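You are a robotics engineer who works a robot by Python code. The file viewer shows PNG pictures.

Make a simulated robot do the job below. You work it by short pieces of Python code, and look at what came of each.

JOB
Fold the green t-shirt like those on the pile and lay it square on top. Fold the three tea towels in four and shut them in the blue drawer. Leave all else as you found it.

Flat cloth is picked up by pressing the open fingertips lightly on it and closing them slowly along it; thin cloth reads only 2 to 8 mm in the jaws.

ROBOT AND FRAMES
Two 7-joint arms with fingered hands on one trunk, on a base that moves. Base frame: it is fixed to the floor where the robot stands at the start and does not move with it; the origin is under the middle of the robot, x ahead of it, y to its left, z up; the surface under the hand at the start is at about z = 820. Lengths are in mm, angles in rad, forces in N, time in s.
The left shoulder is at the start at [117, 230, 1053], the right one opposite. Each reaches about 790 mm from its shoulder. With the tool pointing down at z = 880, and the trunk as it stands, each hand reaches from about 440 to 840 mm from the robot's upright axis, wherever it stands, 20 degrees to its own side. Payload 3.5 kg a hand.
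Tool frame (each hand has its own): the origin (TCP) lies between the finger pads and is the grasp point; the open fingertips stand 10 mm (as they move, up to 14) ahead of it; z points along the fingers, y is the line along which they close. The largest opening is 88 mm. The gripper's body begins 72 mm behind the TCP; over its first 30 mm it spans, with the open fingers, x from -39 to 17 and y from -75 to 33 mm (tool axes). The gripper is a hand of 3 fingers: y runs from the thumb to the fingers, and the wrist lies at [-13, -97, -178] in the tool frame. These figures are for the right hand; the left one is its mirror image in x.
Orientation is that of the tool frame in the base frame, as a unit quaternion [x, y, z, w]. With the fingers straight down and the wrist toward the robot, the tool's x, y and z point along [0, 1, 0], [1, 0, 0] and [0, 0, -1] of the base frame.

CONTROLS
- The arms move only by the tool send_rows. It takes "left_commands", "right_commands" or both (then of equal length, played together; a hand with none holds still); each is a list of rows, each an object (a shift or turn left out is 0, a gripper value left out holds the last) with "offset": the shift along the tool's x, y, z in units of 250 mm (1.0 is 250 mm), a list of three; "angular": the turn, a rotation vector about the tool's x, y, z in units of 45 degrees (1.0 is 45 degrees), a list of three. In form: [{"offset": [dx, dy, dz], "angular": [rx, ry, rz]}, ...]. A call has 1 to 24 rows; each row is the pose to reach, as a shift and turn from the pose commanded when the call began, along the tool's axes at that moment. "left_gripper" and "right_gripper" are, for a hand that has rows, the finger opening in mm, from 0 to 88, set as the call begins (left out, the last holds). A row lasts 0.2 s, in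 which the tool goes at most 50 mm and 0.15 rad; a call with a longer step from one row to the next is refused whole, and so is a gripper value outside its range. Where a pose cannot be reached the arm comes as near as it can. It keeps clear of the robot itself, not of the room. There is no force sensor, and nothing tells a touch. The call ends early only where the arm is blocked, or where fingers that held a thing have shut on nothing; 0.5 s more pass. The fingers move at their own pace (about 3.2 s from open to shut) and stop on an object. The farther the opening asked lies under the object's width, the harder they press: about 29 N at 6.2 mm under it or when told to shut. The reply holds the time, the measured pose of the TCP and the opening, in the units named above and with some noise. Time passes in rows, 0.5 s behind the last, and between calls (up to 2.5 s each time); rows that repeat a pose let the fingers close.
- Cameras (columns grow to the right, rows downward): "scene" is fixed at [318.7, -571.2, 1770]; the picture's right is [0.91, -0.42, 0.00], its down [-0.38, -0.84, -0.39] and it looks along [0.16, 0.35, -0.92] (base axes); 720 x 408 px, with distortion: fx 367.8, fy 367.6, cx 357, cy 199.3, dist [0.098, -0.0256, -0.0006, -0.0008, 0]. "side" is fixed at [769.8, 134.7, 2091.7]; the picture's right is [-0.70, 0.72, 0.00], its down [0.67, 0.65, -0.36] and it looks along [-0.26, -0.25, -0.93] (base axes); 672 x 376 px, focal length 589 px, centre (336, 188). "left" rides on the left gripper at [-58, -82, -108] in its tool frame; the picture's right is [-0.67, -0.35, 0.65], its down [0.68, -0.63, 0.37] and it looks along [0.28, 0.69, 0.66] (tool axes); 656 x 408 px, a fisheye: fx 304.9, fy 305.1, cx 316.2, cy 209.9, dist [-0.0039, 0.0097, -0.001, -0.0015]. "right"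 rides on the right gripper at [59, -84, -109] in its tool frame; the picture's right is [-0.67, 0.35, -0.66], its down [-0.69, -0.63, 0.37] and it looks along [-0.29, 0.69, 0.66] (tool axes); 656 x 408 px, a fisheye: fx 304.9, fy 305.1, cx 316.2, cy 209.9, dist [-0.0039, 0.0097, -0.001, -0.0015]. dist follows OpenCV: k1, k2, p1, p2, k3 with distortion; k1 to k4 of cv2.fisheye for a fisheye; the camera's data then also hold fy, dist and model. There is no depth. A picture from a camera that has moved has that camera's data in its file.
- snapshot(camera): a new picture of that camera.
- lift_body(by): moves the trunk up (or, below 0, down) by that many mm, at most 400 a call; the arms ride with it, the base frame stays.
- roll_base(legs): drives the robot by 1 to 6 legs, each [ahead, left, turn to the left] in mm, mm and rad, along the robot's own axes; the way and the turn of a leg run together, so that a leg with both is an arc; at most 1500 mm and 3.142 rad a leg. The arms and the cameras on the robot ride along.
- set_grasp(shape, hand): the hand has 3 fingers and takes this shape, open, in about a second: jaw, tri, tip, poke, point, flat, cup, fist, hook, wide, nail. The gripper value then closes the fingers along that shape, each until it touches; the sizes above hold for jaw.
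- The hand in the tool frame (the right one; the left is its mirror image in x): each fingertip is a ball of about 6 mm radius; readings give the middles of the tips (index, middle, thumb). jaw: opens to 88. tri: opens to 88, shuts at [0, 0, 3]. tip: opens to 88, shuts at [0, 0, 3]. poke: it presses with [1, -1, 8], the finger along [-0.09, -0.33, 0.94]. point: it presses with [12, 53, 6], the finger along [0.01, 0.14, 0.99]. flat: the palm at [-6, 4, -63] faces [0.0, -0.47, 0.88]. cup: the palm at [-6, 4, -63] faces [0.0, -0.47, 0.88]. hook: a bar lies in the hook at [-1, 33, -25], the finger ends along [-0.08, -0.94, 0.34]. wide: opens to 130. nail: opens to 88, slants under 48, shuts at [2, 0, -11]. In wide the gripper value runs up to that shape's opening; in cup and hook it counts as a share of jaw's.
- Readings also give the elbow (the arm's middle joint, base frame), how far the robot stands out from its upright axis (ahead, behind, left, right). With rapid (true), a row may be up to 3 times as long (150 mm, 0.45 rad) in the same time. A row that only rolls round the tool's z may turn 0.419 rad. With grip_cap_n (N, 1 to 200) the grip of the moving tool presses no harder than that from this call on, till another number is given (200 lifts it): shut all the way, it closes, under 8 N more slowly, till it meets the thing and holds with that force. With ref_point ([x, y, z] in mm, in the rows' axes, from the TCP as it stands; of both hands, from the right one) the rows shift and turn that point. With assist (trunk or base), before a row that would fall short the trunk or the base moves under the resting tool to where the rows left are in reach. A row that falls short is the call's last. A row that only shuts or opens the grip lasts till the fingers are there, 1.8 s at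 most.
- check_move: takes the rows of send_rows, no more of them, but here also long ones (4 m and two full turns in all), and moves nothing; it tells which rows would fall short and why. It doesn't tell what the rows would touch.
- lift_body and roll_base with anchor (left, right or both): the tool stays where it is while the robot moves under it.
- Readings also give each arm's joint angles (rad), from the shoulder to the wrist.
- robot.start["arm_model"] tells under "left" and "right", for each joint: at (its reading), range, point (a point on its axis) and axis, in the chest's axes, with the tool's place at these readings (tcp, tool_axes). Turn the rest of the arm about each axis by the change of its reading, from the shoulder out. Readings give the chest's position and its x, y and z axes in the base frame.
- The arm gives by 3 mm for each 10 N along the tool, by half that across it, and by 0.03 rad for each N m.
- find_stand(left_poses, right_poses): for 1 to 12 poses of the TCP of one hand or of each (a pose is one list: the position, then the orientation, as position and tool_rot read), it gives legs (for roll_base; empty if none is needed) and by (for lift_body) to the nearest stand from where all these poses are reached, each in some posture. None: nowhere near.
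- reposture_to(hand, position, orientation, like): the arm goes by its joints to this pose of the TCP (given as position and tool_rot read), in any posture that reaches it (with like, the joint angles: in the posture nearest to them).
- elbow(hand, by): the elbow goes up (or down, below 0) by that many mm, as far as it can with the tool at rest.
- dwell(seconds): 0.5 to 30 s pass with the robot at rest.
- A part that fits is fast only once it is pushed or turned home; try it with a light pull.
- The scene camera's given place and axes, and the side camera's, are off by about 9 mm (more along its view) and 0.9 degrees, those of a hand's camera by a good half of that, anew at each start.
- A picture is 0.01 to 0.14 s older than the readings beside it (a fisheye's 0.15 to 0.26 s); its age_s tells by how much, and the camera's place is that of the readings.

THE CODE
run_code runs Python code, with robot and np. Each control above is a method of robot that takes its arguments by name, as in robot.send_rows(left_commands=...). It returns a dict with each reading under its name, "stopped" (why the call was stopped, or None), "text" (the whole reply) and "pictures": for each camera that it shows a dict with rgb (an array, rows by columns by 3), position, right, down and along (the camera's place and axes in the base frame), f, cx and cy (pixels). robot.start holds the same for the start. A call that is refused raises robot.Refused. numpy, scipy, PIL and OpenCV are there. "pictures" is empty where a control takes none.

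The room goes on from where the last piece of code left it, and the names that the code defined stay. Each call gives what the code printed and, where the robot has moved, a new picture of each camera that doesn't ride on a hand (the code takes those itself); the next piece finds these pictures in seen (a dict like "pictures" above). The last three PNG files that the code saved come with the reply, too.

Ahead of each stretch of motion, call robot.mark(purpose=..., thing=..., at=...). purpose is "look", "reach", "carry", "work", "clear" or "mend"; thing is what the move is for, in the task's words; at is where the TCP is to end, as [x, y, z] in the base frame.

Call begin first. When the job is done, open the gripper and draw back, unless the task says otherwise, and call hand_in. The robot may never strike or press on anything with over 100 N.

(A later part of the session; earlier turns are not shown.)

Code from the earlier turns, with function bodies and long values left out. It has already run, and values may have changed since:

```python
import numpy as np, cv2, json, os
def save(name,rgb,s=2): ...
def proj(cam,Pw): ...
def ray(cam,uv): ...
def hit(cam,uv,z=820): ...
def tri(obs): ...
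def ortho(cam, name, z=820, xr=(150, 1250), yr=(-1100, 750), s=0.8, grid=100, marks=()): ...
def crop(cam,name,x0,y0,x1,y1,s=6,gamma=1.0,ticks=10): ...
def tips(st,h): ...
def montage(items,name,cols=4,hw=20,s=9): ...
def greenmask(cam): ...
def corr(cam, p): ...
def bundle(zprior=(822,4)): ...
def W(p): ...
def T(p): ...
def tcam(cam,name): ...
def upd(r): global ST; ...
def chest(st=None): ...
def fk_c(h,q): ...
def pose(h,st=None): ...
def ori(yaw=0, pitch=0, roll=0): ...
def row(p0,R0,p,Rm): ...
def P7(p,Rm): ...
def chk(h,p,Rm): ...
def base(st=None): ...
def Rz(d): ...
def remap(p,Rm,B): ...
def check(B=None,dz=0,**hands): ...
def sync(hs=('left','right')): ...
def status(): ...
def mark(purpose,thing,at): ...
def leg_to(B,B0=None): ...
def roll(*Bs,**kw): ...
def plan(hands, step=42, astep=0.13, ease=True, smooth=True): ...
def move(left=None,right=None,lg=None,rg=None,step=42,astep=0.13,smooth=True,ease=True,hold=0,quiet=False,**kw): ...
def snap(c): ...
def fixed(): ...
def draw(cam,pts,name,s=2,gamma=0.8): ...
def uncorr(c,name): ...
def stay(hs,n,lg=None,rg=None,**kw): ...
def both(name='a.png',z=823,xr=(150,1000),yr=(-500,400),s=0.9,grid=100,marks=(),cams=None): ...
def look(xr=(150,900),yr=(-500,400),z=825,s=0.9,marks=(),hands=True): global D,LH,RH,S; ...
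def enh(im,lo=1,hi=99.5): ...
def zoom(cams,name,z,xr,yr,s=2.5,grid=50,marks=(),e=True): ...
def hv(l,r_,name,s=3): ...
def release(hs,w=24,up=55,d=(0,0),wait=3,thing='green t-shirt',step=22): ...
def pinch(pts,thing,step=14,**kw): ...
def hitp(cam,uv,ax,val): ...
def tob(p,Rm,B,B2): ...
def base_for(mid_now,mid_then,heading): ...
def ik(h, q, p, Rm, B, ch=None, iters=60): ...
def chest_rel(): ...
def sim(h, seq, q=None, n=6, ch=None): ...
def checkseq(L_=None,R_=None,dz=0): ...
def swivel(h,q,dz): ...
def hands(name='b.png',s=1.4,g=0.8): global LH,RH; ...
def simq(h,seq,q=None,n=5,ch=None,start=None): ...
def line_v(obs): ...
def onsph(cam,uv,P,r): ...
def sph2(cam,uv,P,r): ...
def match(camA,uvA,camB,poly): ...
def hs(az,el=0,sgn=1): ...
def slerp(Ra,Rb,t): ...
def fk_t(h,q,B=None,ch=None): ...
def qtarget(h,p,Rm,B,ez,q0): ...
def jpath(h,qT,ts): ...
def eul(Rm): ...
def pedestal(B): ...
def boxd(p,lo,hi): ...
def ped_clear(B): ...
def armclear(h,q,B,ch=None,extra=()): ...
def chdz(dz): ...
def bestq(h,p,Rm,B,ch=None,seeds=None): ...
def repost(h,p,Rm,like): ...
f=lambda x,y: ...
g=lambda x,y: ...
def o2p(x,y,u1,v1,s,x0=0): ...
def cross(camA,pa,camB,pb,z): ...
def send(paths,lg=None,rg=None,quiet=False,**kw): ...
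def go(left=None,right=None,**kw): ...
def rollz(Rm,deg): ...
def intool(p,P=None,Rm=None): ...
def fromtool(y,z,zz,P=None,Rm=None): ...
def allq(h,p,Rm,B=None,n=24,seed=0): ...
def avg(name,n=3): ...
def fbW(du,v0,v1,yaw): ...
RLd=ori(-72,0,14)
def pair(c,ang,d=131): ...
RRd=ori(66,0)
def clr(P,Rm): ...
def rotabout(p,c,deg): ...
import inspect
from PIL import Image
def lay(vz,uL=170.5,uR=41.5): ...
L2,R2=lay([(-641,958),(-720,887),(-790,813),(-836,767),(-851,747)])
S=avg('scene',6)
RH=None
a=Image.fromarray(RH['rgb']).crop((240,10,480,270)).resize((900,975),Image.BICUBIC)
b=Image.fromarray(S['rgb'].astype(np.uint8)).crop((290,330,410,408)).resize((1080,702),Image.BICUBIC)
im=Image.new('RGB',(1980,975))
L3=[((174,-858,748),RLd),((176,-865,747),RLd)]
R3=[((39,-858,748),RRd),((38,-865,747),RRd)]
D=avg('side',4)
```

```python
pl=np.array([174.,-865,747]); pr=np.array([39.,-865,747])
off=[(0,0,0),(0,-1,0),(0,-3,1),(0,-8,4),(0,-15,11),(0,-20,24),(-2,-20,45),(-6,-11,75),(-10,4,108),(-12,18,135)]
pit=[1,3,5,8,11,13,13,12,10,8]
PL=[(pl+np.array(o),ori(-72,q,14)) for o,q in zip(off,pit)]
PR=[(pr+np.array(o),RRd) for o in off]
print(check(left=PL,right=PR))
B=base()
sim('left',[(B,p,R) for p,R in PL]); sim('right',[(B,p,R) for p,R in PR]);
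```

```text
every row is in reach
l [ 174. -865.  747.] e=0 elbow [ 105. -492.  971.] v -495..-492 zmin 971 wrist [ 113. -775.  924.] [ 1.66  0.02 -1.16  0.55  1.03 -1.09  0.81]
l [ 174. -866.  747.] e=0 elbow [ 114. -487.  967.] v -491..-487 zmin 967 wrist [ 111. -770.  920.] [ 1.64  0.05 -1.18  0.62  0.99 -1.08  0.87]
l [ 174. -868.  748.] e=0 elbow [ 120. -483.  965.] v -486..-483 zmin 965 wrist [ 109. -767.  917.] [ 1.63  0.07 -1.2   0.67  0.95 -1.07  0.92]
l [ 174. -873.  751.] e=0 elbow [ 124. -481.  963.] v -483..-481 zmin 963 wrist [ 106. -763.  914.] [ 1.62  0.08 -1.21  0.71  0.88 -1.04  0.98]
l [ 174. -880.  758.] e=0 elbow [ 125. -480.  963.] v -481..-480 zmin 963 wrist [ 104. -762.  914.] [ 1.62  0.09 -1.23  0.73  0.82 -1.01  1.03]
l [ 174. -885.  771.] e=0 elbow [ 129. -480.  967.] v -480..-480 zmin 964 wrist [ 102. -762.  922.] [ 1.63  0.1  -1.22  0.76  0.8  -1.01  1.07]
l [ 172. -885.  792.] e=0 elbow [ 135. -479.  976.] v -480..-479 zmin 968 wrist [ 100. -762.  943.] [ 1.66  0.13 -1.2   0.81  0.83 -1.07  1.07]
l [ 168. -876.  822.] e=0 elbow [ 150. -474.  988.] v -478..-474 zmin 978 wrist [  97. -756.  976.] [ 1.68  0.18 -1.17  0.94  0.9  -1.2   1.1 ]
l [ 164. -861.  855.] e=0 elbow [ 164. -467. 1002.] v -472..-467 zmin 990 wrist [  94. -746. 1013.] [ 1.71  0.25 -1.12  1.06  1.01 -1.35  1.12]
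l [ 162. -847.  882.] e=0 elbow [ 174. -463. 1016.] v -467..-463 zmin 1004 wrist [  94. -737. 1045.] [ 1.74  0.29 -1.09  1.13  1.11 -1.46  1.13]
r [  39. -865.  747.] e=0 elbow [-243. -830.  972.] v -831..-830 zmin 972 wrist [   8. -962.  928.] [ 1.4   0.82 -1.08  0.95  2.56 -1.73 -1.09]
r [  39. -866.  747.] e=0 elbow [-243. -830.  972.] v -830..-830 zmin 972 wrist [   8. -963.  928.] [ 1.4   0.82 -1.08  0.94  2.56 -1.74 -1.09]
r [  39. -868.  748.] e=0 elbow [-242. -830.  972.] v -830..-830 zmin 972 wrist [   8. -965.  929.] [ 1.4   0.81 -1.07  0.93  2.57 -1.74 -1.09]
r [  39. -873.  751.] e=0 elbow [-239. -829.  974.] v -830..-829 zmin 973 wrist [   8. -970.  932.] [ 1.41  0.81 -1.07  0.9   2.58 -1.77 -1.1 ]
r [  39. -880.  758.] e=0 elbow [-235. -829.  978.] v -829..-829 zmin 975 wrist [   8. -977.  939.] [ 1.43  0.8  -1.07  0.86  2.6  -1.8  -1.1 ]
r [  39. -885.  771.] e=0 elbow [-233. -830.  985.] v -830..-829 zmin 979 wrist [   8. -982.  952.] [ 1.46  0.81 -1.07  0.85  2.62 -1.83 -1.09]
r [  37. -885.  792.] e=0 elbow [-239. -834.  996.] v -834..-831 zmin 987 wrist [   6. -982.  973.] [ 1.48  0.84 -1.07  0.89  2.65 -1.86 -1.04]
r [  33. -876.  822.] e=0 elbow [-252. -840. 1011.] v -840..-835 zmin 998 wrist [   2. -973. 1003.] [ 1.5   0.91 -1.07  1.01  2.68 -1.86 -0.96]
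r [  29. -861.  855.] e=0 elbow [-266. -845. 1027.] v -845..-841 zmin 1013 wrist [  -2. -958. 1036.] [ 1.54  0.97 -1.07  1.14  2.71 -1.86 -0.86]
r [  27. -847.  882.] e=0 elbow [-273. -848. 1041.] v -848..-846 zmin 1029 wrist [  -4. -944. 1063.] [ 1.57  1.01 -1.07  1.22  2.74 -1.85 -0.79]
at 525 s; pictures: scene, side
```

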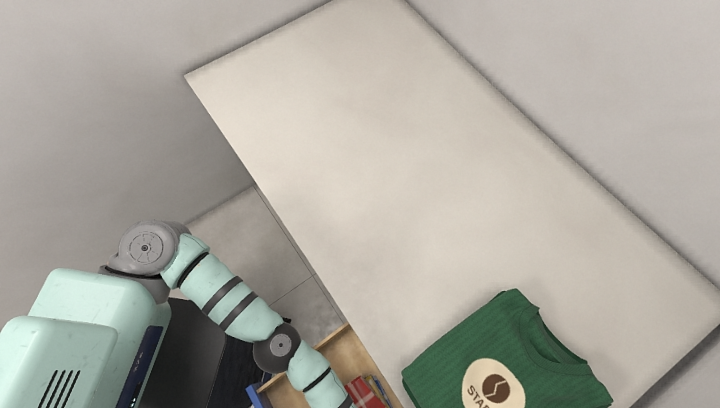

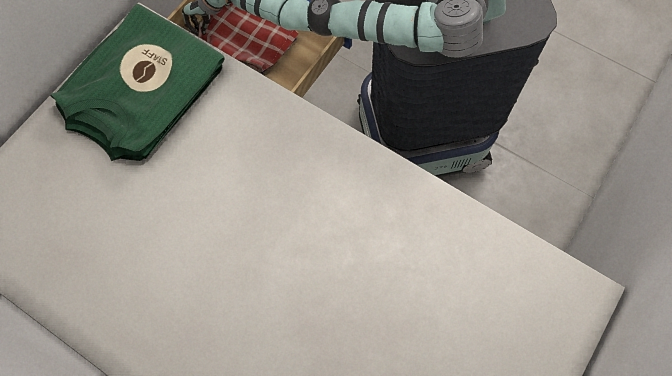

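```python
pitR=[0,-1,-3,-5,-7,-8,-8,-6,-4,-2]
PR=[(pr+np.array(o),ori(66,q)) for o,q in zip(off,pitR)]
r_=check(left=PL,right=PR); print(r_)
sim('right',[(B,p,R) for p,R in PR]);
assert 'every row is in reach' in str(r_)
mark('clear','red tea towel',tuple(PL[-1][0]))
send({'left':PL,'right':PR},lg=28,rg=28)
hands()
D=avg('side',4)
Image.fromarray(D['rgb'].astype(np.uint8)).crop((180,0,330,90)).resize((1500,900),Image.BICUBIC).save('c.png')
```

```text
every row is in reach
r [  39. -865.  747.] e=0 elbow [-243. -830.  972.] v -831..-830 zmin 972 wrist [   8. -962.  928.] [ 1.4   0.82 -1.08  0.95  2.56 -1.73 -1.09]
r [  39. -866.  747.] e=0 elbow [-243. -831.  973.] v -831..-830 zmin 972 wrist [  10. -960.  930.] [ 1.4   0.82 -1.08  0.96  2.54 -1.73 -1.08]
r [  39. -868.  748.] e=0 elbow [-243. -831.  976.] v -831..-831 zmin 973 wrist [  12. -956.  934.] [ 1.41  0.83 -1.09  0.98  2.51 -1.71 -1.07]
r [  39. -873.  751.] e=0 elbow [-241. -832.  980.] v -832..-831 zmin 977 wrist [  15. -955.  940.] [ 1.43  0.83 -1.11  0.98  2.49 -1.72 -1.05]
r [  39. -880.  758.] e=0 elbow [-239. -832.  986.] v -832..-832 zmin 981 wrist [  18. -956.  950.] [ 1.45  0.83 -1.12  0.98  2.48 -1.73 -1.04]
r [  39. -885.  771.] e=0 elbow [-238. -833.  994.] v -833..-832 zmin 988 wrist [  19. -958.  964.] [ 1.48  0.84 -1.12  0.98  2.49 -1.75 -1.01]
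r [  37. -885.  792.] e=0 elbow [-243. -837. 1005.] v -837..-834 zmin 996 wrist [  17. -958.  985.] [ 1.51  0.87 -1.12  1.01  2.52 -1.78 -0.97]
r [  33. -876.  822.] e=0 elbow [-254. -842. 1019.] v -842..-838 zmin 1008 wrist [  10. -955. 1013.] [ 1.53  0.93 -1.11  1.09  2.59 -1.81 -0.91]
r [  29. -861.  855.] e=0 elbow [-265. -846. 1034.] v -846..-842 zmin 1021 wrist [   4. -946. 1043.] [ 1.56  0.98 -1.1   1.18  2.65 -1.83 -0.84]
r [  27. -847.  882.] e=0 elbow [-273. -847. 1045.] v -847..-846 zmin 1035 wrist [-1.000e+00 -9.380e+02  1.066e+03] [ 1.59  1.02 -1.09  1.24  2.71 -1.84 -0.78]
rows 10
t=528.4 base=[-253.2 -299.7  -44.9] stopped=None
 l p=[ 162.5 -848.9  882. ] err=[ 0.5 -1.9  0. ] rot_err=0.001 w=28.6 elbow=[ 172. -464. 1027.] q=[ 1.77  0.3  -1.14  1.12  1.14 -1.42  1.14]
 r p=[  26.5 -846.6  882.7] err=[-0.5  0.4  0.7] rot_err=0.004 w=27.8 elbow=[-275. -847. 1043.] q=[ 1.58  1.02 -1.06  1.27  2.7  -1.84 -0.75]
at 528 s; pictures: scene, side, b.png, c.png
```

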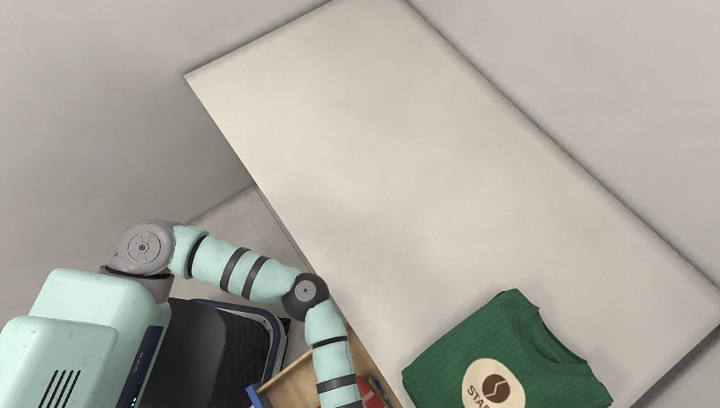

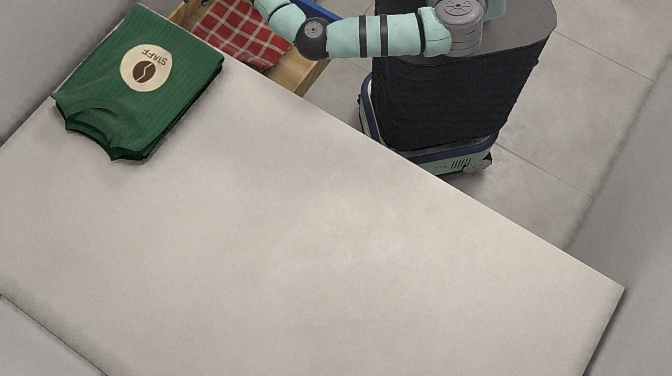

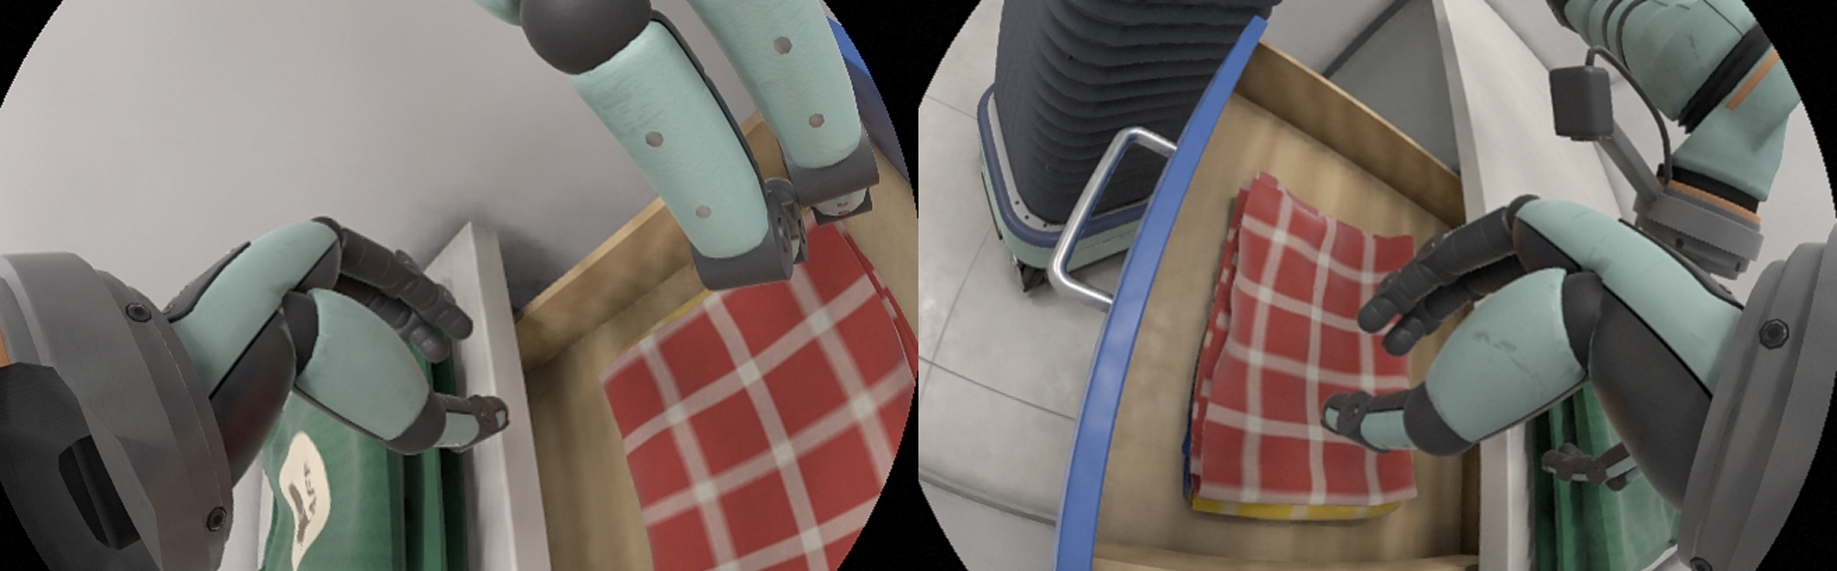

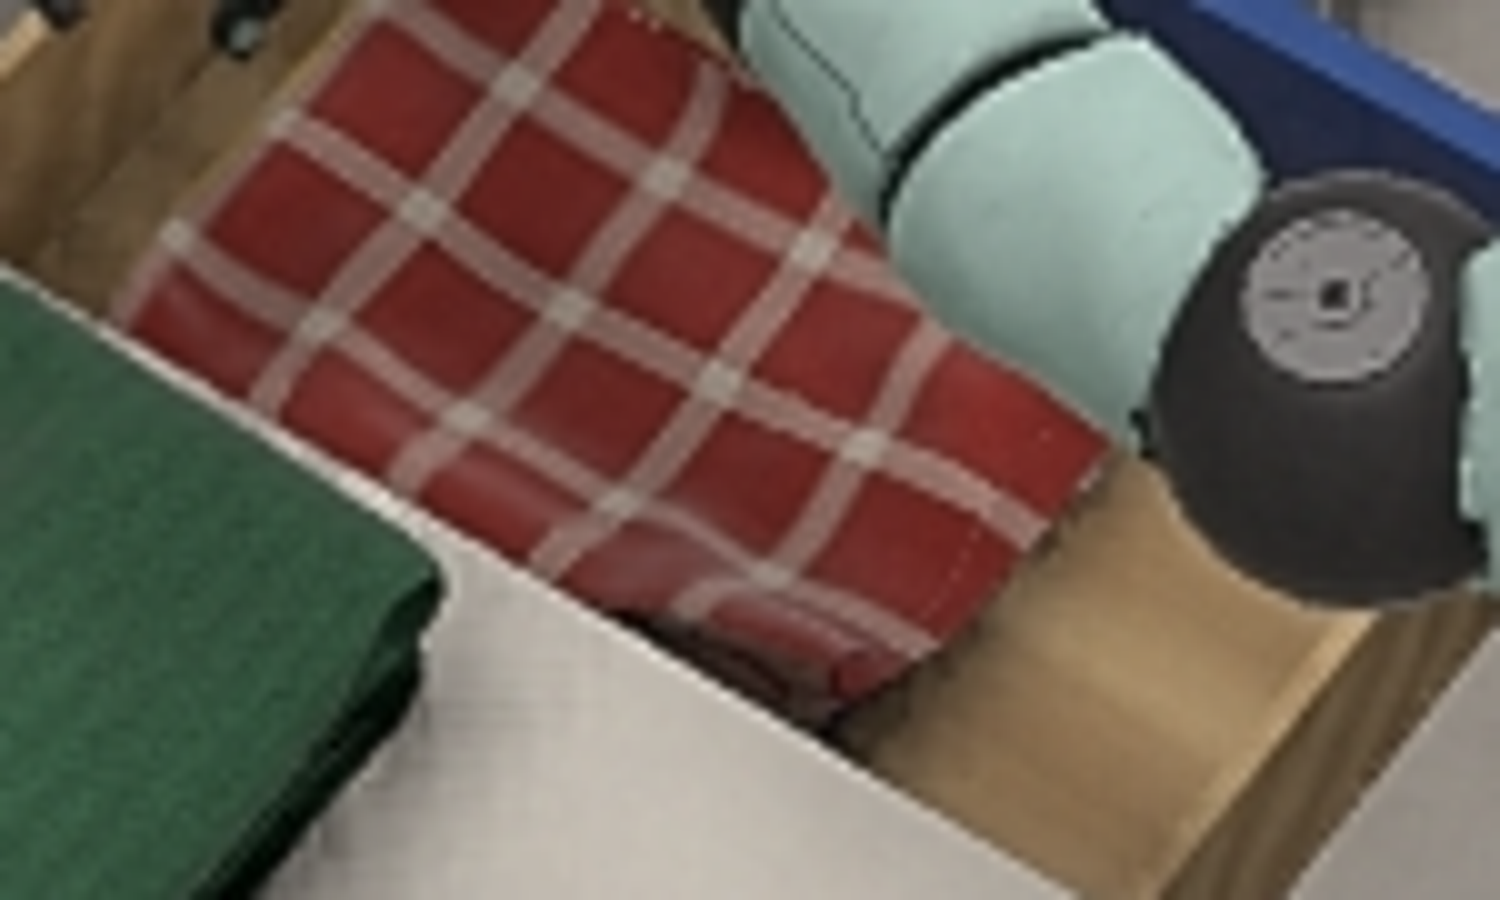

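```python
S=avg('scene',6)
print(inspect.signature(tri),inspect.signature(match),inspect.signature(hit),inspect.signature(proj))
a=Image.fromarray(RH['rgb']).crop((180,110,400,390)).resize((880,1120),Image.BICUBIC)
b=Image.fromarray(S['rgb'].astype(np.uint8)).crop((330,348,410,408)).resize((960,720),Image.BICUBIC)
im=Image.new('RGB',(1840,1120)); im.paste(a,(0,0)); im.paste(b,(880,0)); im.save('a.png')
```

```text
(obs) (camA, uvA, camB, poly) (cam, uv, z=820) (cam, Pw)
at 528 s; pictures: a.png
```

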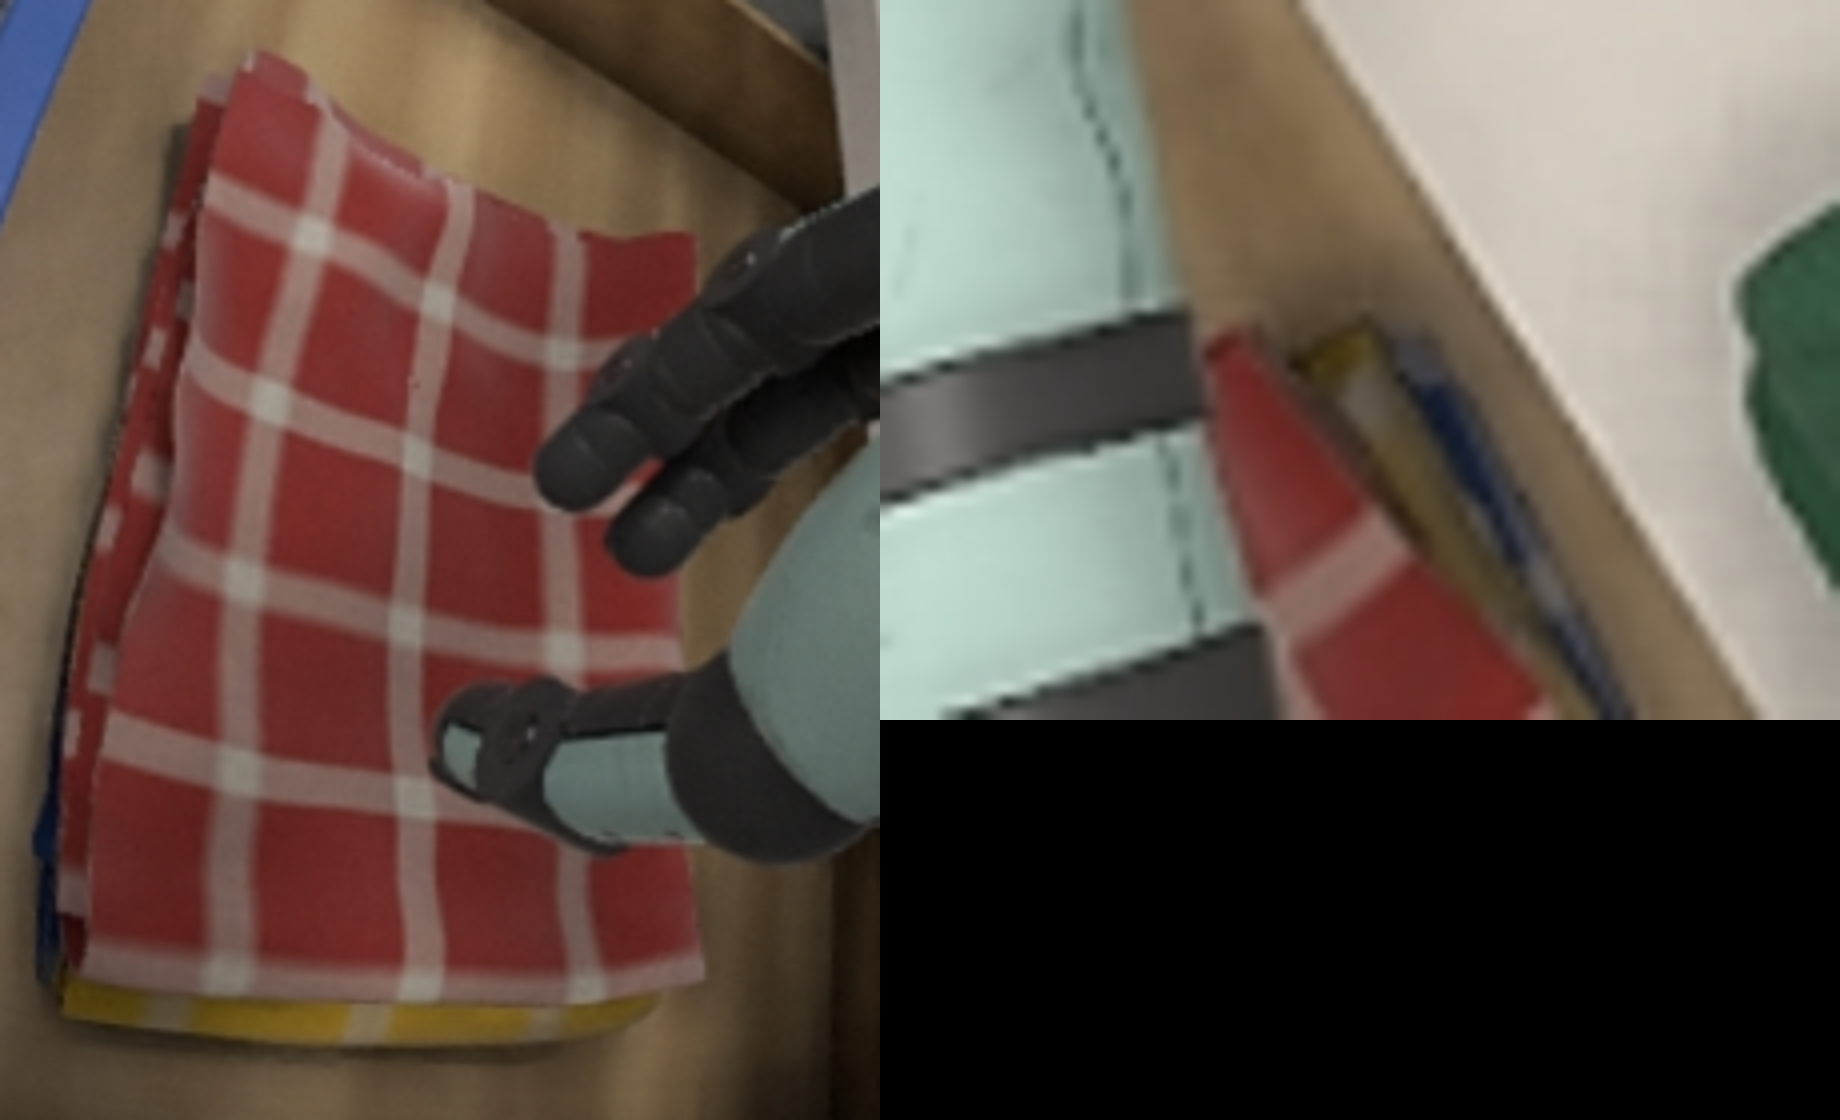

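```python
rh=lambda x,y:(180+x/4-0.5,110+y/4-0.5)
sd=lambda x,y:(180+x/10-0.5,y/10-0.5)
sc=lambda x,y:(330+(x-880)/12-0.5,348+y/12-0.5)
prs={'r1 mid':((437,301),(865,445)),'r1 far':((562,353),(775,575)),'r2 near':((270,403),(812,245)),'r2 mid':((417,456),(718,385)),'r3 near':((244,582),(662,175)),'r3 mid':((406,625),(567,308)),'r3 far':((563,648),(467,418)),'r4 near':((236,771),(518,85)),'r4 mid':((415,798),(422,210)),'r5 mid':((420,982),(280,122)),'r5 far':((585,985),(175,238)),'corner':((695,234),(835,660))}
for k,(a_,b_) in prs.items():
    print(k,tri([(RH,rh(*a_)),(D,sd(*b_))]))
print('corner3',tri([(RH,rh(695,234)),(S,sc(1240,335))]), tri([(RH,rh(695,234)),(S,sc(1240,335)),(D,sd(835,660))]))
```

```text
r1 mid (array([  98.3563064 , -694.94920611,  729.51336765]), [1.3003641704397526, 1.3003641704398117])
r1 far (array([ 146.21812917, -691.46520682,  730.00840326]), [0.43217061052056127, 0.4321706105206755])
r2 near (array([  52.31910482, -747.14558761,  726.79080701]), [0.7499555115730072, 0.7499555115729982])
r2 mid (array([ 101.73404504, -743.35382694,  723.33819307]), [1.1642232524713312, 1.1642232524712277])
r3 near (array([  54.98978646, -796.58530249,  724.97339104]), [1.187951284027061, 1.1879512840271722])
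r3 mid (array([ 104.28616381, -793.34385317,  723.3172616 ]), [1.0755399620317907, 1.0755399620318256])
r3 far (array([ 152.08576417, -789.58539491,  732.09905494]), [1.324956507609304, 1.3249565076093885])
r4 near (array([  56.72156816, -844.54608449,  732.12541535]), [0.684258848051343, 0.6842588480511913])
r4 mid (array([ 105.49667405, -841.11033432,  733.29715342]), [0.5113255529359874, 0.51132555293617])
r5 mid (array([ 107.0132237 , -887.59313313,  740.1623139 ]), [0.5989655976576714, 0.5989655976575824])
r5 far (array([ 155.2587922 , -884.90222701,  744.65704783]), [1.0103523325657948, 1.0103523325656956])
corner (array([ 173.83762921, -646.59870662,  762.92601287]), [0.41815603897651593, 0.4181560389762276])
corner3 (array([ 175.10080979, -646.43178626,  762.28590701]), [1.2272730644382397, 1.2272730644382501]) (array([ 174.67959902, -646.69117079,  762.90908891]), [1.1277076732156126, 1.4477124396668504, 0.5052308241511093])
at 528 s; pictures: none, as the robot has not moved
```

```python
Rs=ori(-76,3,22)
Lp=[((145,-745,830),ori(-74,6,18)),((131,-684,770),Rs),((140,-675,745),Rs)]
Lw=[((170,-671,743),Rs),((198,-668,739),Rs)]
Lc=[((196,-668,752),Rs),((178,-664,790),Rs),((150,-655,850),ori(-74,5,16))]
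print(check(left=Lp+Lw+Lc))
sim('left',[(B,np.array(p,float),R) for p,R in Lp+Lw+Lc])
import itertools
pts=[np.array(q,float) for q in itertools.product((-20,24),(-50,45),(-72,-55,-40))]+[np.array(q,float) for q in itertools.product((-17,39),(-75,33),(-72,-102))]+[np.array(q,float) for q in itertools.product((-12,16),(-28,28),(-20,3))]
for p,R in Lp+Lw+Lc:
    Q=np.array([np.array(p)+R@q for q in pts]); cam=np.array(p)+R@np.array([-58,-82,-108.])
    d=np.hypot(np.maximum(222-Q[:,0],0),np.maximum(np.maximum(794-Q[:,2],Q[:,2]-820),0))
    print(p,'counter gap',d.min().round(),'cam',cam.round(),'tips',[(np.array(p)+R@np.array(t)).round() for t in ([-5,20,3],[9,20,3],[0,-21,3])])
```

```text
every row is in reach
l [ 145. -745.  830.] e=0 elbow [ 231. -404.  993.] v -452..-404 zmin 993 wrist [  71. -642.  994.] [ 1.61  0.53 -1.23  1.69  1.12 -1.68  1.45]
l [ 131. -684.  770.] e=0 elbow [ 241. -377.  963.] v -399..-377 zmin 963 wrist [  51. -590.  937.] [ 1.49  0.59 -1.33  1.89  1.05 -1.79  1.57]
l [ 140. -675.  745.] e=0 elbow [ 244. -365.  951.] v -375..-365 zmin 951 wrist [  60. -581.  912.] [ 1.44  0.61 -1.36  1.89  0.97 -1.73  1.55]
l [ 170. -671.  743.] e=0 elbow [ 256. -347.  957.] v -362..-347 zmin 952 wrist [  90. -577.  910.] [ 1.44  0.68 -1.36  1.88  0.94 -1.63  1.47]
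l [ 198. -668.  739.] e=0 elbow [ 264. -333.  961.] v -345..-333 zmin 957 wrist [ 118. -574.  906.] [ 1.43  0.74 -1.36  1.85  0.91 -1.52  1.4 ]
l [ 196. -668.  752.] e=0 elbow [ 265. -334.  968.] v -334..-333 zmin 962 wrist [ 116. -574.  919.] [ 1.45  0.75 -1.35  1.87  0.95 -1.55  1.4 ]
l [ 178. -664.  790.] e=0 elbow [ 267. -340.  987.] v -340..-335 zmin 971 wrist [  98. -570.  957.] [ 1.51  0.76 -1.31  1.96  1.07 -1.68  1.47]
l [ 150. -655.  850.] e=0 elbow [ 273. -338. 1017.] v -339..-338 zmin 991 wrist [  82. -553. 1018.] [ 1.59  0.8  -1.22  2.09  1.26 -1.78  1.61]
(145, -745, 830) counter gap 56.0 cam [  35. -682.  906.] tips [array([ 147., -766.,  828.]), array([ 160., -762.,  832.]), array([ 140., -725.,  825.])]
(131, -684, 770) counter gap 71.0 cam [  19. -623.  844.] tips [array([ 132., -704.,  766.]), array([ 145., -701.,  772.]), array([ 127., -664.,  766.])]
(140, -675, 745) counter gap 65.0 cam [  28. -614.  819.] tips [array([ 141., -695.,  741.]), array([ 154., -692.,  747.]), array([ 136., -655.,  741.])]
(170, -671, 743) counter gap 35.0 cam [  58. -610.  817.] tips [array([ 171., -691.,  739.]), array([ 184., -688.,  745.]), array([ 166., -651.,  739.])]
(198, -668, 739) counter gap 8.0 cam [  86. -607.  813.] tips [array([ 199., -688.,  735.]), array([ 212., -685.,  741.]), array([ 194., -648.,  735.])]
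(196, -668, 752) counter gap 9.0 cam [  84. -607.  826.] tips [array([ 197., -688.,  748.]), array([ 210., -685.,  754.]), array([ 192., -648.,  748.])]
(178, -664, 790) counter gap 22.0 cam [  66. -603.  864.] tips [array([ 179., -684.,  786.]), array([ 192., -681.,  792.]), array([ 174., -644.,  786.])]
(150, -655, 850) counter gap 59.0 cam [  43. -593.  930.] tips [array([ 152., -676.,  847.]), array([ 165., -672.,  851.]), array([ 145., -635.,  845.])]
at 528 s; pictures: scene, side
```

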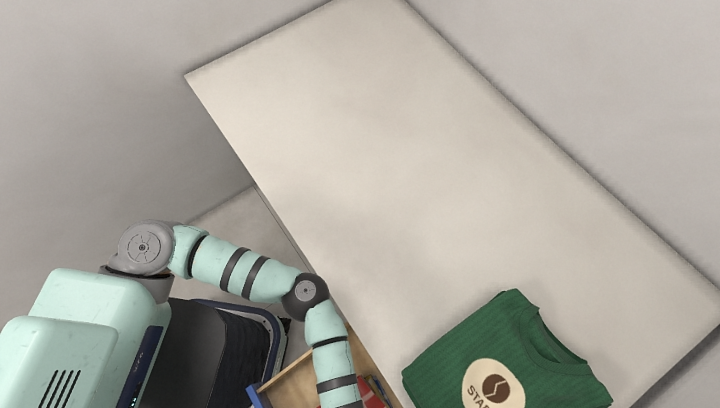

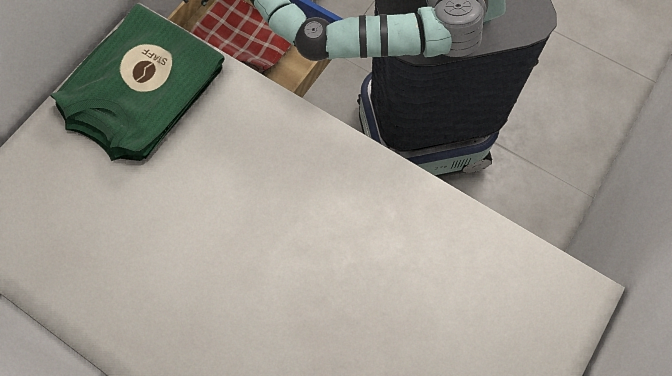

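```python
Rs=ori(-76,3,24)
Lp=[((145,-745,830),ori(-74,6,18)),((131,-684,770),Rs),((140,-676,746),Rs)]
mark('reach','red tea towel',(140,-676,746))
go(left=Lp,step=34)
hands()
```

```text
rows 8
t=531.2 base=[-253.2 -299.7  -44.9] stopped=None
 l p=[ 140.5 -678.3  746.3] err=[ 0.5 -2.3  0.3] rot_err=0.005 w=28.6 elbow=[ 238. -371.  952.] q=[ 1.45  0.58 -1.37  1.86  0.97 -1.76  1.55]
 r p=[  26.5 -846.5  882.7] err=[-0.5  0.5  0.7] rot_err=0.004 w=27.8 elbow=[-275. -847. 1043.] q=[ 1.57  1.02 -1.06  1.27  2.7  -1.84 -0.76]
at 531 s; pictures: scene, side, b.png
```

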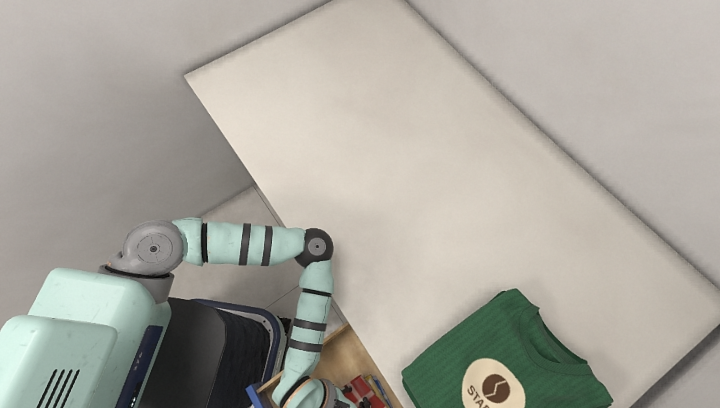

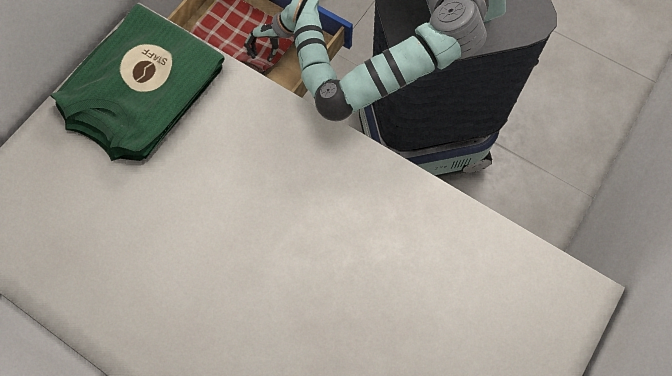

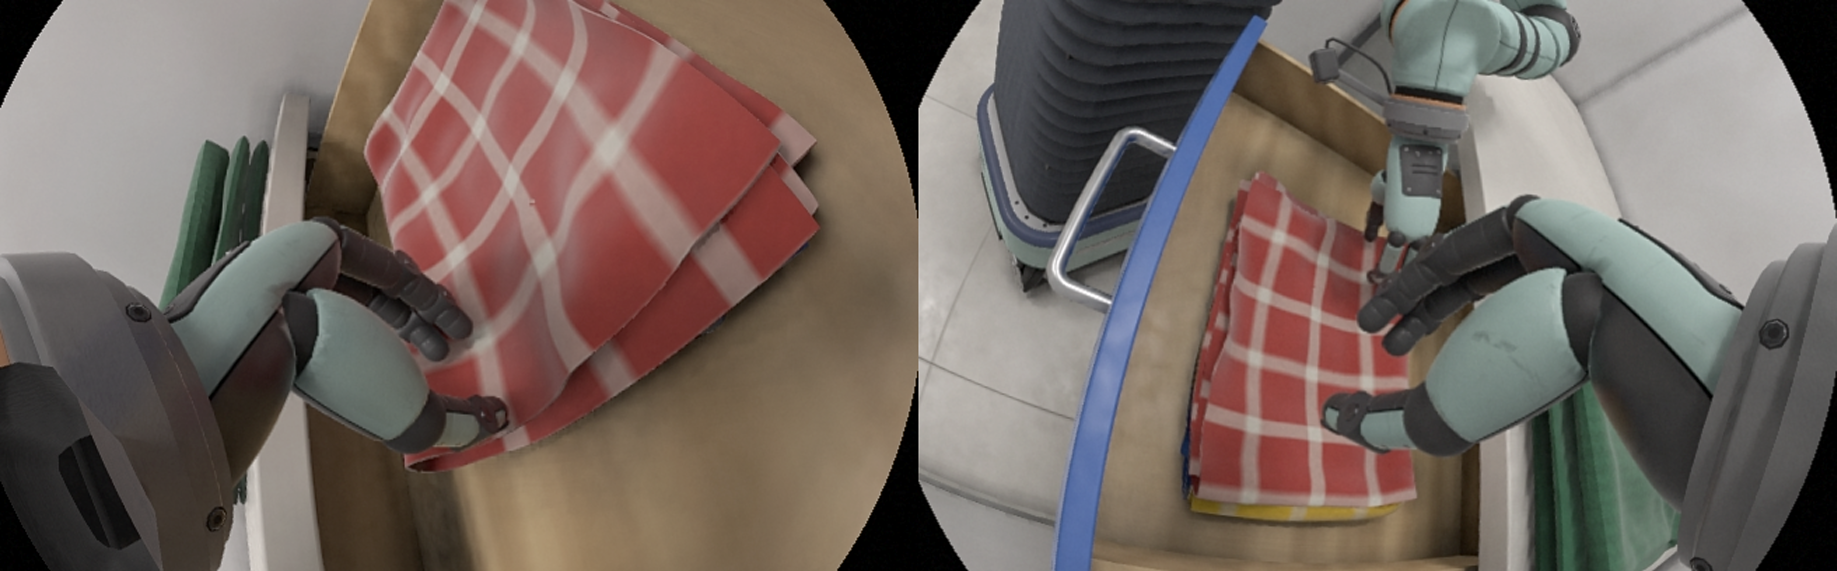

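```python
Rs2=ori(-76,3,26)
Lw=[((170,-670,744),Rs),((198,-666,739),Rs2),((197,-666,752),Rs2),((180,-664,792),Rs)]
mark('work','red tea towel',(198,-666,739))
go(left=Lw,step=12)
hands()
D=avg('side',4); S=avg('scene',4)
a=Image.fromarray(D['rgb'].astype(np.uint8)).crop((200,10,310,90)).resize((990,720),Image.BICUBIC)
b=Image.fromarray(S['rgb'].astype(np.uint8)).crop((330,348,410,408)).resize((960,720),Image.BICUBIC)
im=Image.new('RGB',(1950,720)); im.paste(a,(0,0)); im.paste(b,(990,0)); im.save('a.png')
```

```text
rows 11
t=533.6 base=[-253.2 -299.7  -44.9] stopped=None
 l p=[ 180.4 -665.5  792.2] err=[ 0.4 -1.5  0.2] rot_err=0.003 w=28.6 elbow=[ 264. -345.  990.] q=[ 1.53  0.74 -1.33  1.94  1.06 -1.71  1.48]
 r p=[  26.5 -846.5  882.7] err=[-0.5  0.5  0.7] rot_err=0.004 w=27.8 elbow=[-275. -847. 1043.] q=[ 1.58  1.02 -1.06  1.27  2.7  -1.84 -0.75]
at 534 s; pictures: scene, side, b.png, a.png
```

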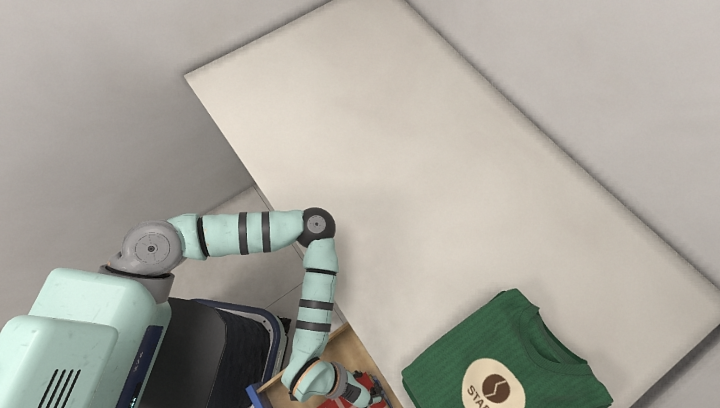

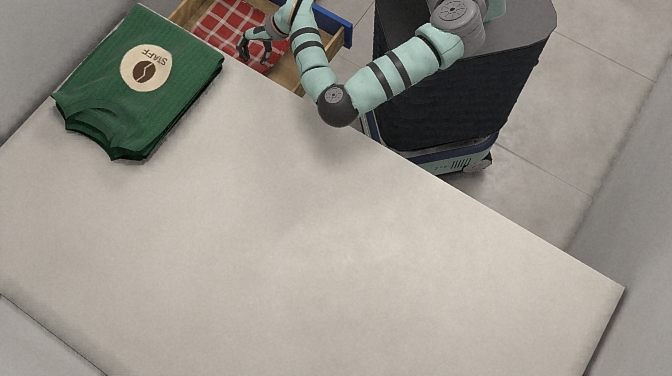

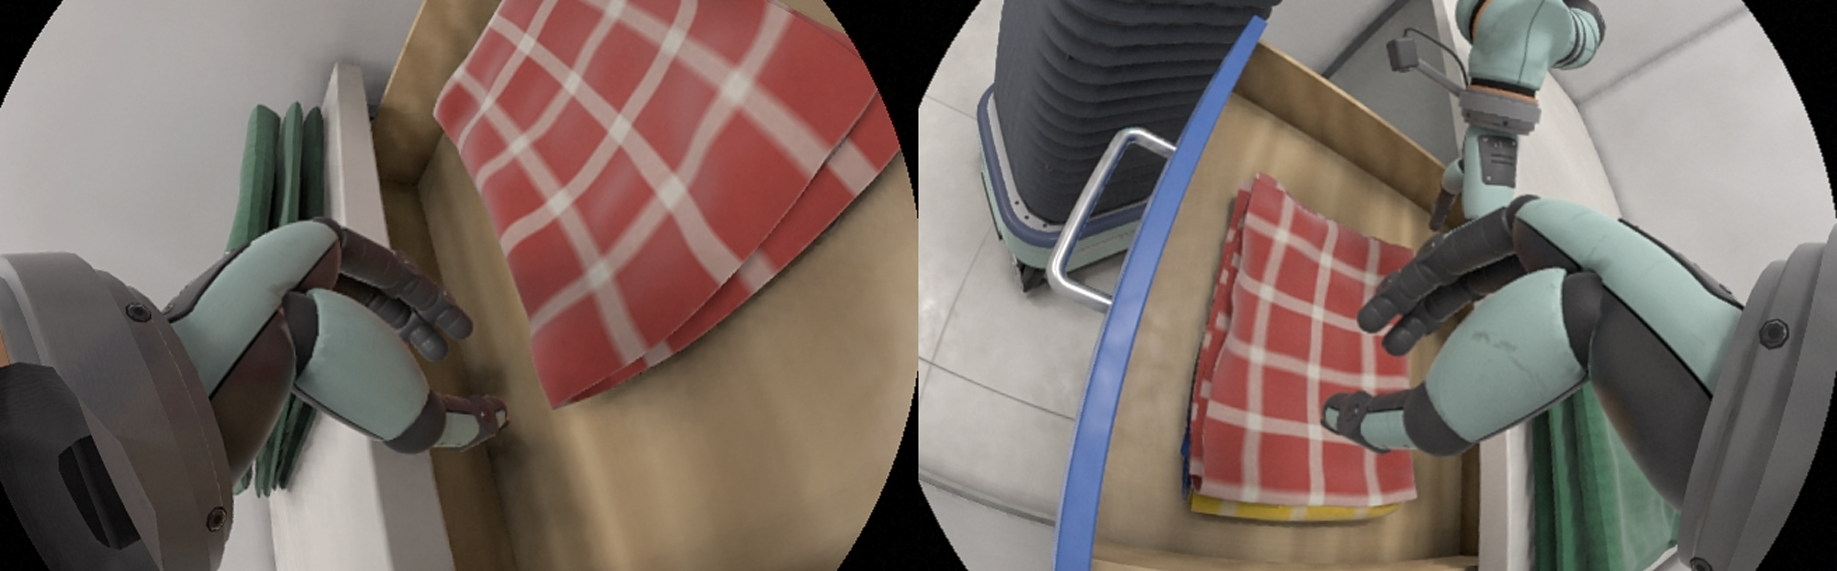

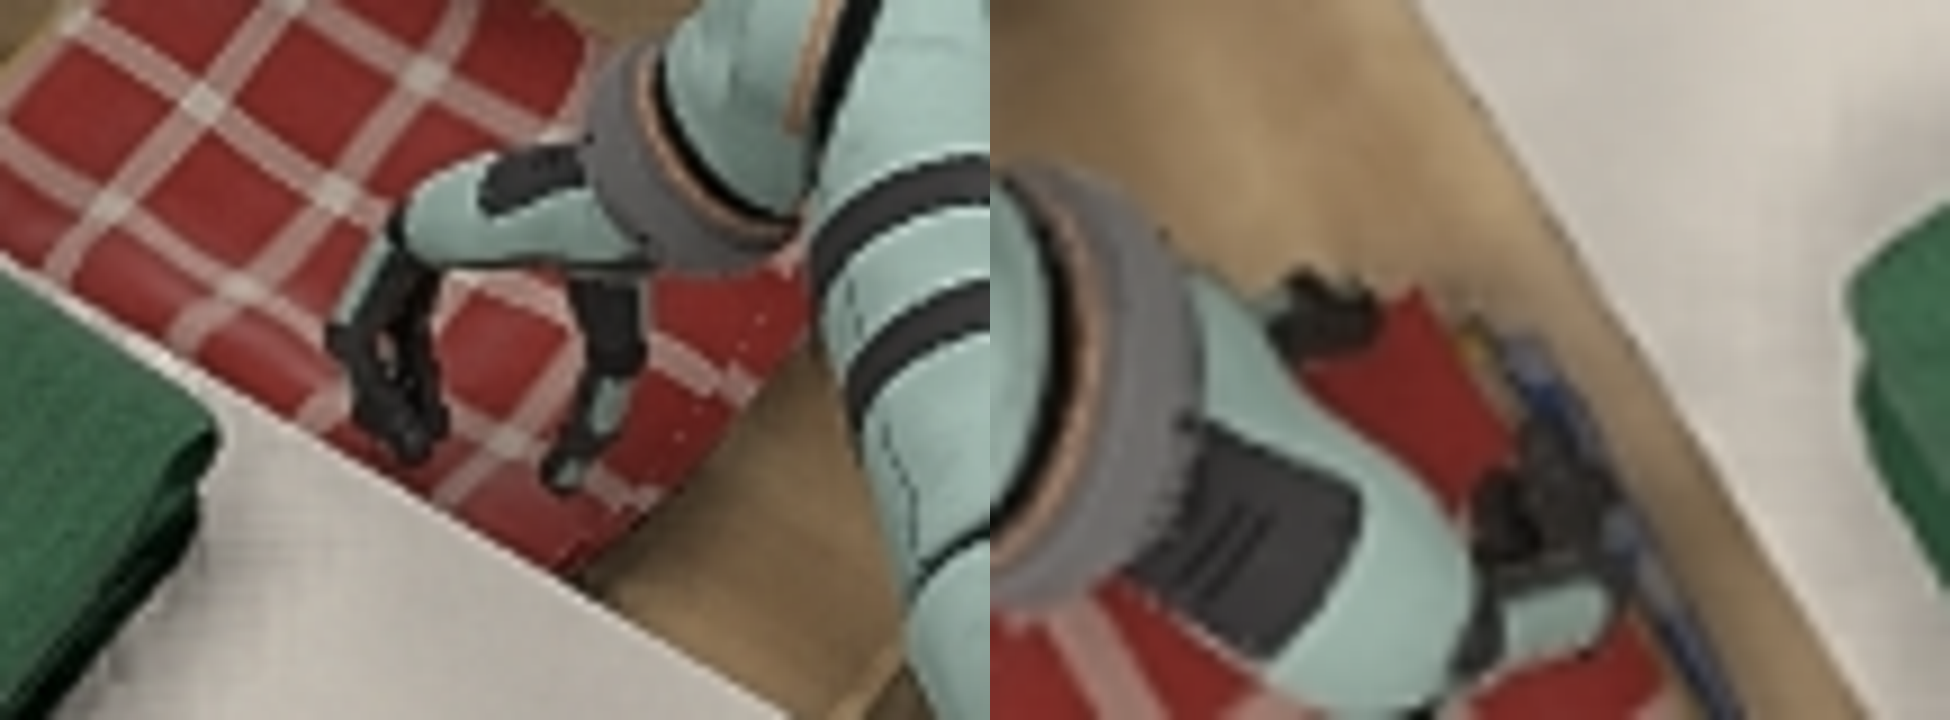

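```python
zoom([RH],'a.png',741,(-150,20),(-880,-600),s=5,grid=10,e=False)
B=base()
for yaw,pit_ in ((0,38),(10,38),(0,28),(15,30)):
    Rh=ori(yaw,pit_)
    Rp=[((-30,-815,880),ori(45,8)),((-100,-770,840),ori(18,25)),((-125,-745,780),Rh),((-95,-743,741),Rh),((50,-743,741),Rh),((196,-743,741),Rh)]
    print(yaw,pit_,check(right=Rp))
    sim('right',[(B,np.array(p,float),R) for p,R in Rp])
```

```text
0 38 every row is in reach
r [ -30. -815.  880.] e=0 elbow [-391. -849. 1039.] v -854..-849 zmin 1036 wrist [-110. -911. 1045.] [ 1.3   1.36 -0.92  1.72  2.61 -1.34 -0.67]
r [-100. -770.  840.] e=0 elbow [-516. -793. 1077.] v -843..-793 zmin 1040 wrist [-256. -833.  961.] [ 0.47  1.77 -0.54  2.23  2.84 -0.38 -1.31]
r [-125. -745.  780.] e=0 elbow [-585. -719.  953.] v -786..-719 zmin 953 wrist [-316. -756.  861.] [-0.21  1.3  -0.13  2.33  2.7  -0.06 -1.72]
r [ -95. -743.  741.] e=0 elbow [-557. -731.  914.] v -731..-722 zmin 914 wrist [-286. -754.  822.] [ 0.    1.21 -0.38  2.23  2.64 -0.   -1.78]
r [  50. -743.  741.] e=0 elbow [-414. -806.  893.] v -806..-750 zmin 893 wrist [-141. -754.  822.] [ 0.73  1.07 -0.95  2.03  2.73  0.32 -1.87]
r [ 196. -743.  741.] e=0 elbow [-269. -805.  890.] v -813..-805 zmin 887 wrist [   5. -754.  822.] [ 1.12  0.73 -1.15  1.57  2.84  0.32 -1.87]
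10 38 every row is in reach
r [ -30. -815.  880.] e=0 elbow [-391. -849. 1039.] v -854..-849 zmin 1036 wrist [-110. -911. 1045.] [ 1.3   1.36 -0.92  1.72  2.61 -1.34 -0.67]
r [-100. -770.  840.] e=0 elbow [-516. -793. 1077.] v -843..-793 zmin 1040 wrist [-256. -833.  961.] [ 0.47  1.77 -0.54  2.23  2.84 -0.38 -1.31]
r [-125. -745.  780.] e=0 elbow [-575. -734.  959.] v -788..-734 zmin 959 wrist [-311. -789.  861.] [-0.14  1.34 -0.15  2.23  2.8  -0.32 -1.67]
r [ -95. -743.  741.] e=0 elbow [-547. -746.  922.] v -746..-736 zmin 922 wrist [-281. -787.  822.] [ 0.07  1.25 -0.39  2.14  2.71 -0.27 -1.69]
r [  50. -743.  741.] e=0 elbow [-408. -816.  910.] v -816..-762 zmin 910 wrist [-136. -787.  822.] [ 0.8   1.11 -0.99  1.93  2.63  0.02 -1.6 ]
r [ 196. -743.  741.] e=0 elbow [-263. -812.  907.] v -823..-812 zmin 907 wrist [  10. -787.  822.] [ 1.19  0.75 -1.2   1.47  2.7   0.01 -1.55]
0 28 every row is in reach
r [ -30. -815.  880.] e=0 elbow [-391. -849. 1039.] v -854..-849 zmin 1036 wrist [-110. -911. 1045.] [ 1.3   1.36 -0.92  1.72  2.61 -1.34 -0.67]
r [-100. -770.  840.] e=0 elbow [-516. -793. 1077.] v -843..-793 zmin 1040 wrist [-256. -833.  961.] [ 0.47  1.77 -0.54  2.23  2.84 -0.38 -1.31]
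r [-125. -745.  780.] e=0 elbow [-555. -766. 1023.] v -789..-766 zmin 1023 wrist [-299. -756.  893.] [-0.05  1.59 -0.3   2.4   2.72  0.15 -1.64]
r [ -95. -743.  741.] e=0 elbow [-526. -784.  979.] v -784..-770 zmin 979 wrist [-269. -754.  854.] [ 0.3   1.47 -0.69  2.31  2.74  0.23 -1.78]
r [  50. -743.  741.] e=0 elbow [-374. -842.  966.] v -842..-799 zmin 964 wrist [-124. -754.  854.] [ 1.13  1.18 -1.35  2.07  2.84  0.47 -1.79]
r [ 196. -743.  741.] e=0 elbow [-221. -826.  989.] v -845..-826 zmin 968 wrist [  22. -754.  854.] [ 1.54  0.79 -1.65  1.59  2.84  0.42 -1.47]
15 30 every row is in reach
r [ -30. -815.  880.] e=0 elbow [-391. -849. 1039.] v -854..-849 zmin 1036 wrist [-110. -911. 1045.] [ 1.3   1.36 -0.92  1.72  2.61 -1.34 -0.67]
r [-100. -770.  840.] e=0 elbow [-516. -793. 1077.] v -843..-793 zmin 1040 wrist [-256. -833.  961.] [ 0.47  1.77 -0.54  2.23  2.84 -0.38 -1.31]
r [-125. -745.  780.] e=0 elbow [-550. -769. 1011.] v -790..-769 zmin 1011 wrist [-294. -802.  886.] [ 0.02  1.55 -0.3   2.24  2.82 -0.3  -1.6 ]
r [ -95. -743.  741.] e=0 elbow [-522. -785.  972.] v -785..-773 zmin 972 wrist [-264. -800.  847.] [ 0.31  1.44 -0.62  2.16  2.68 -0.23 -1.57]
r [  50. -743.  741.] e=0 elbow [-375. -843.  969.] v -843..-799 zmin 968 wrist [-119. -800.  847.] [ 1.13  1.19 -1.32  1.92  2.57  0.01 -1.37]
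r [ 196. -743.  741.] e=0 elbow [-236. -824.  960.] v -844..-824 zmin 960 wrist [  27. -800.  847.] [ 1.41  0.79 -1.45  1.43  2.66 -0.07 -1.28]
at 534 s; pictures: scene, side, a.png
```

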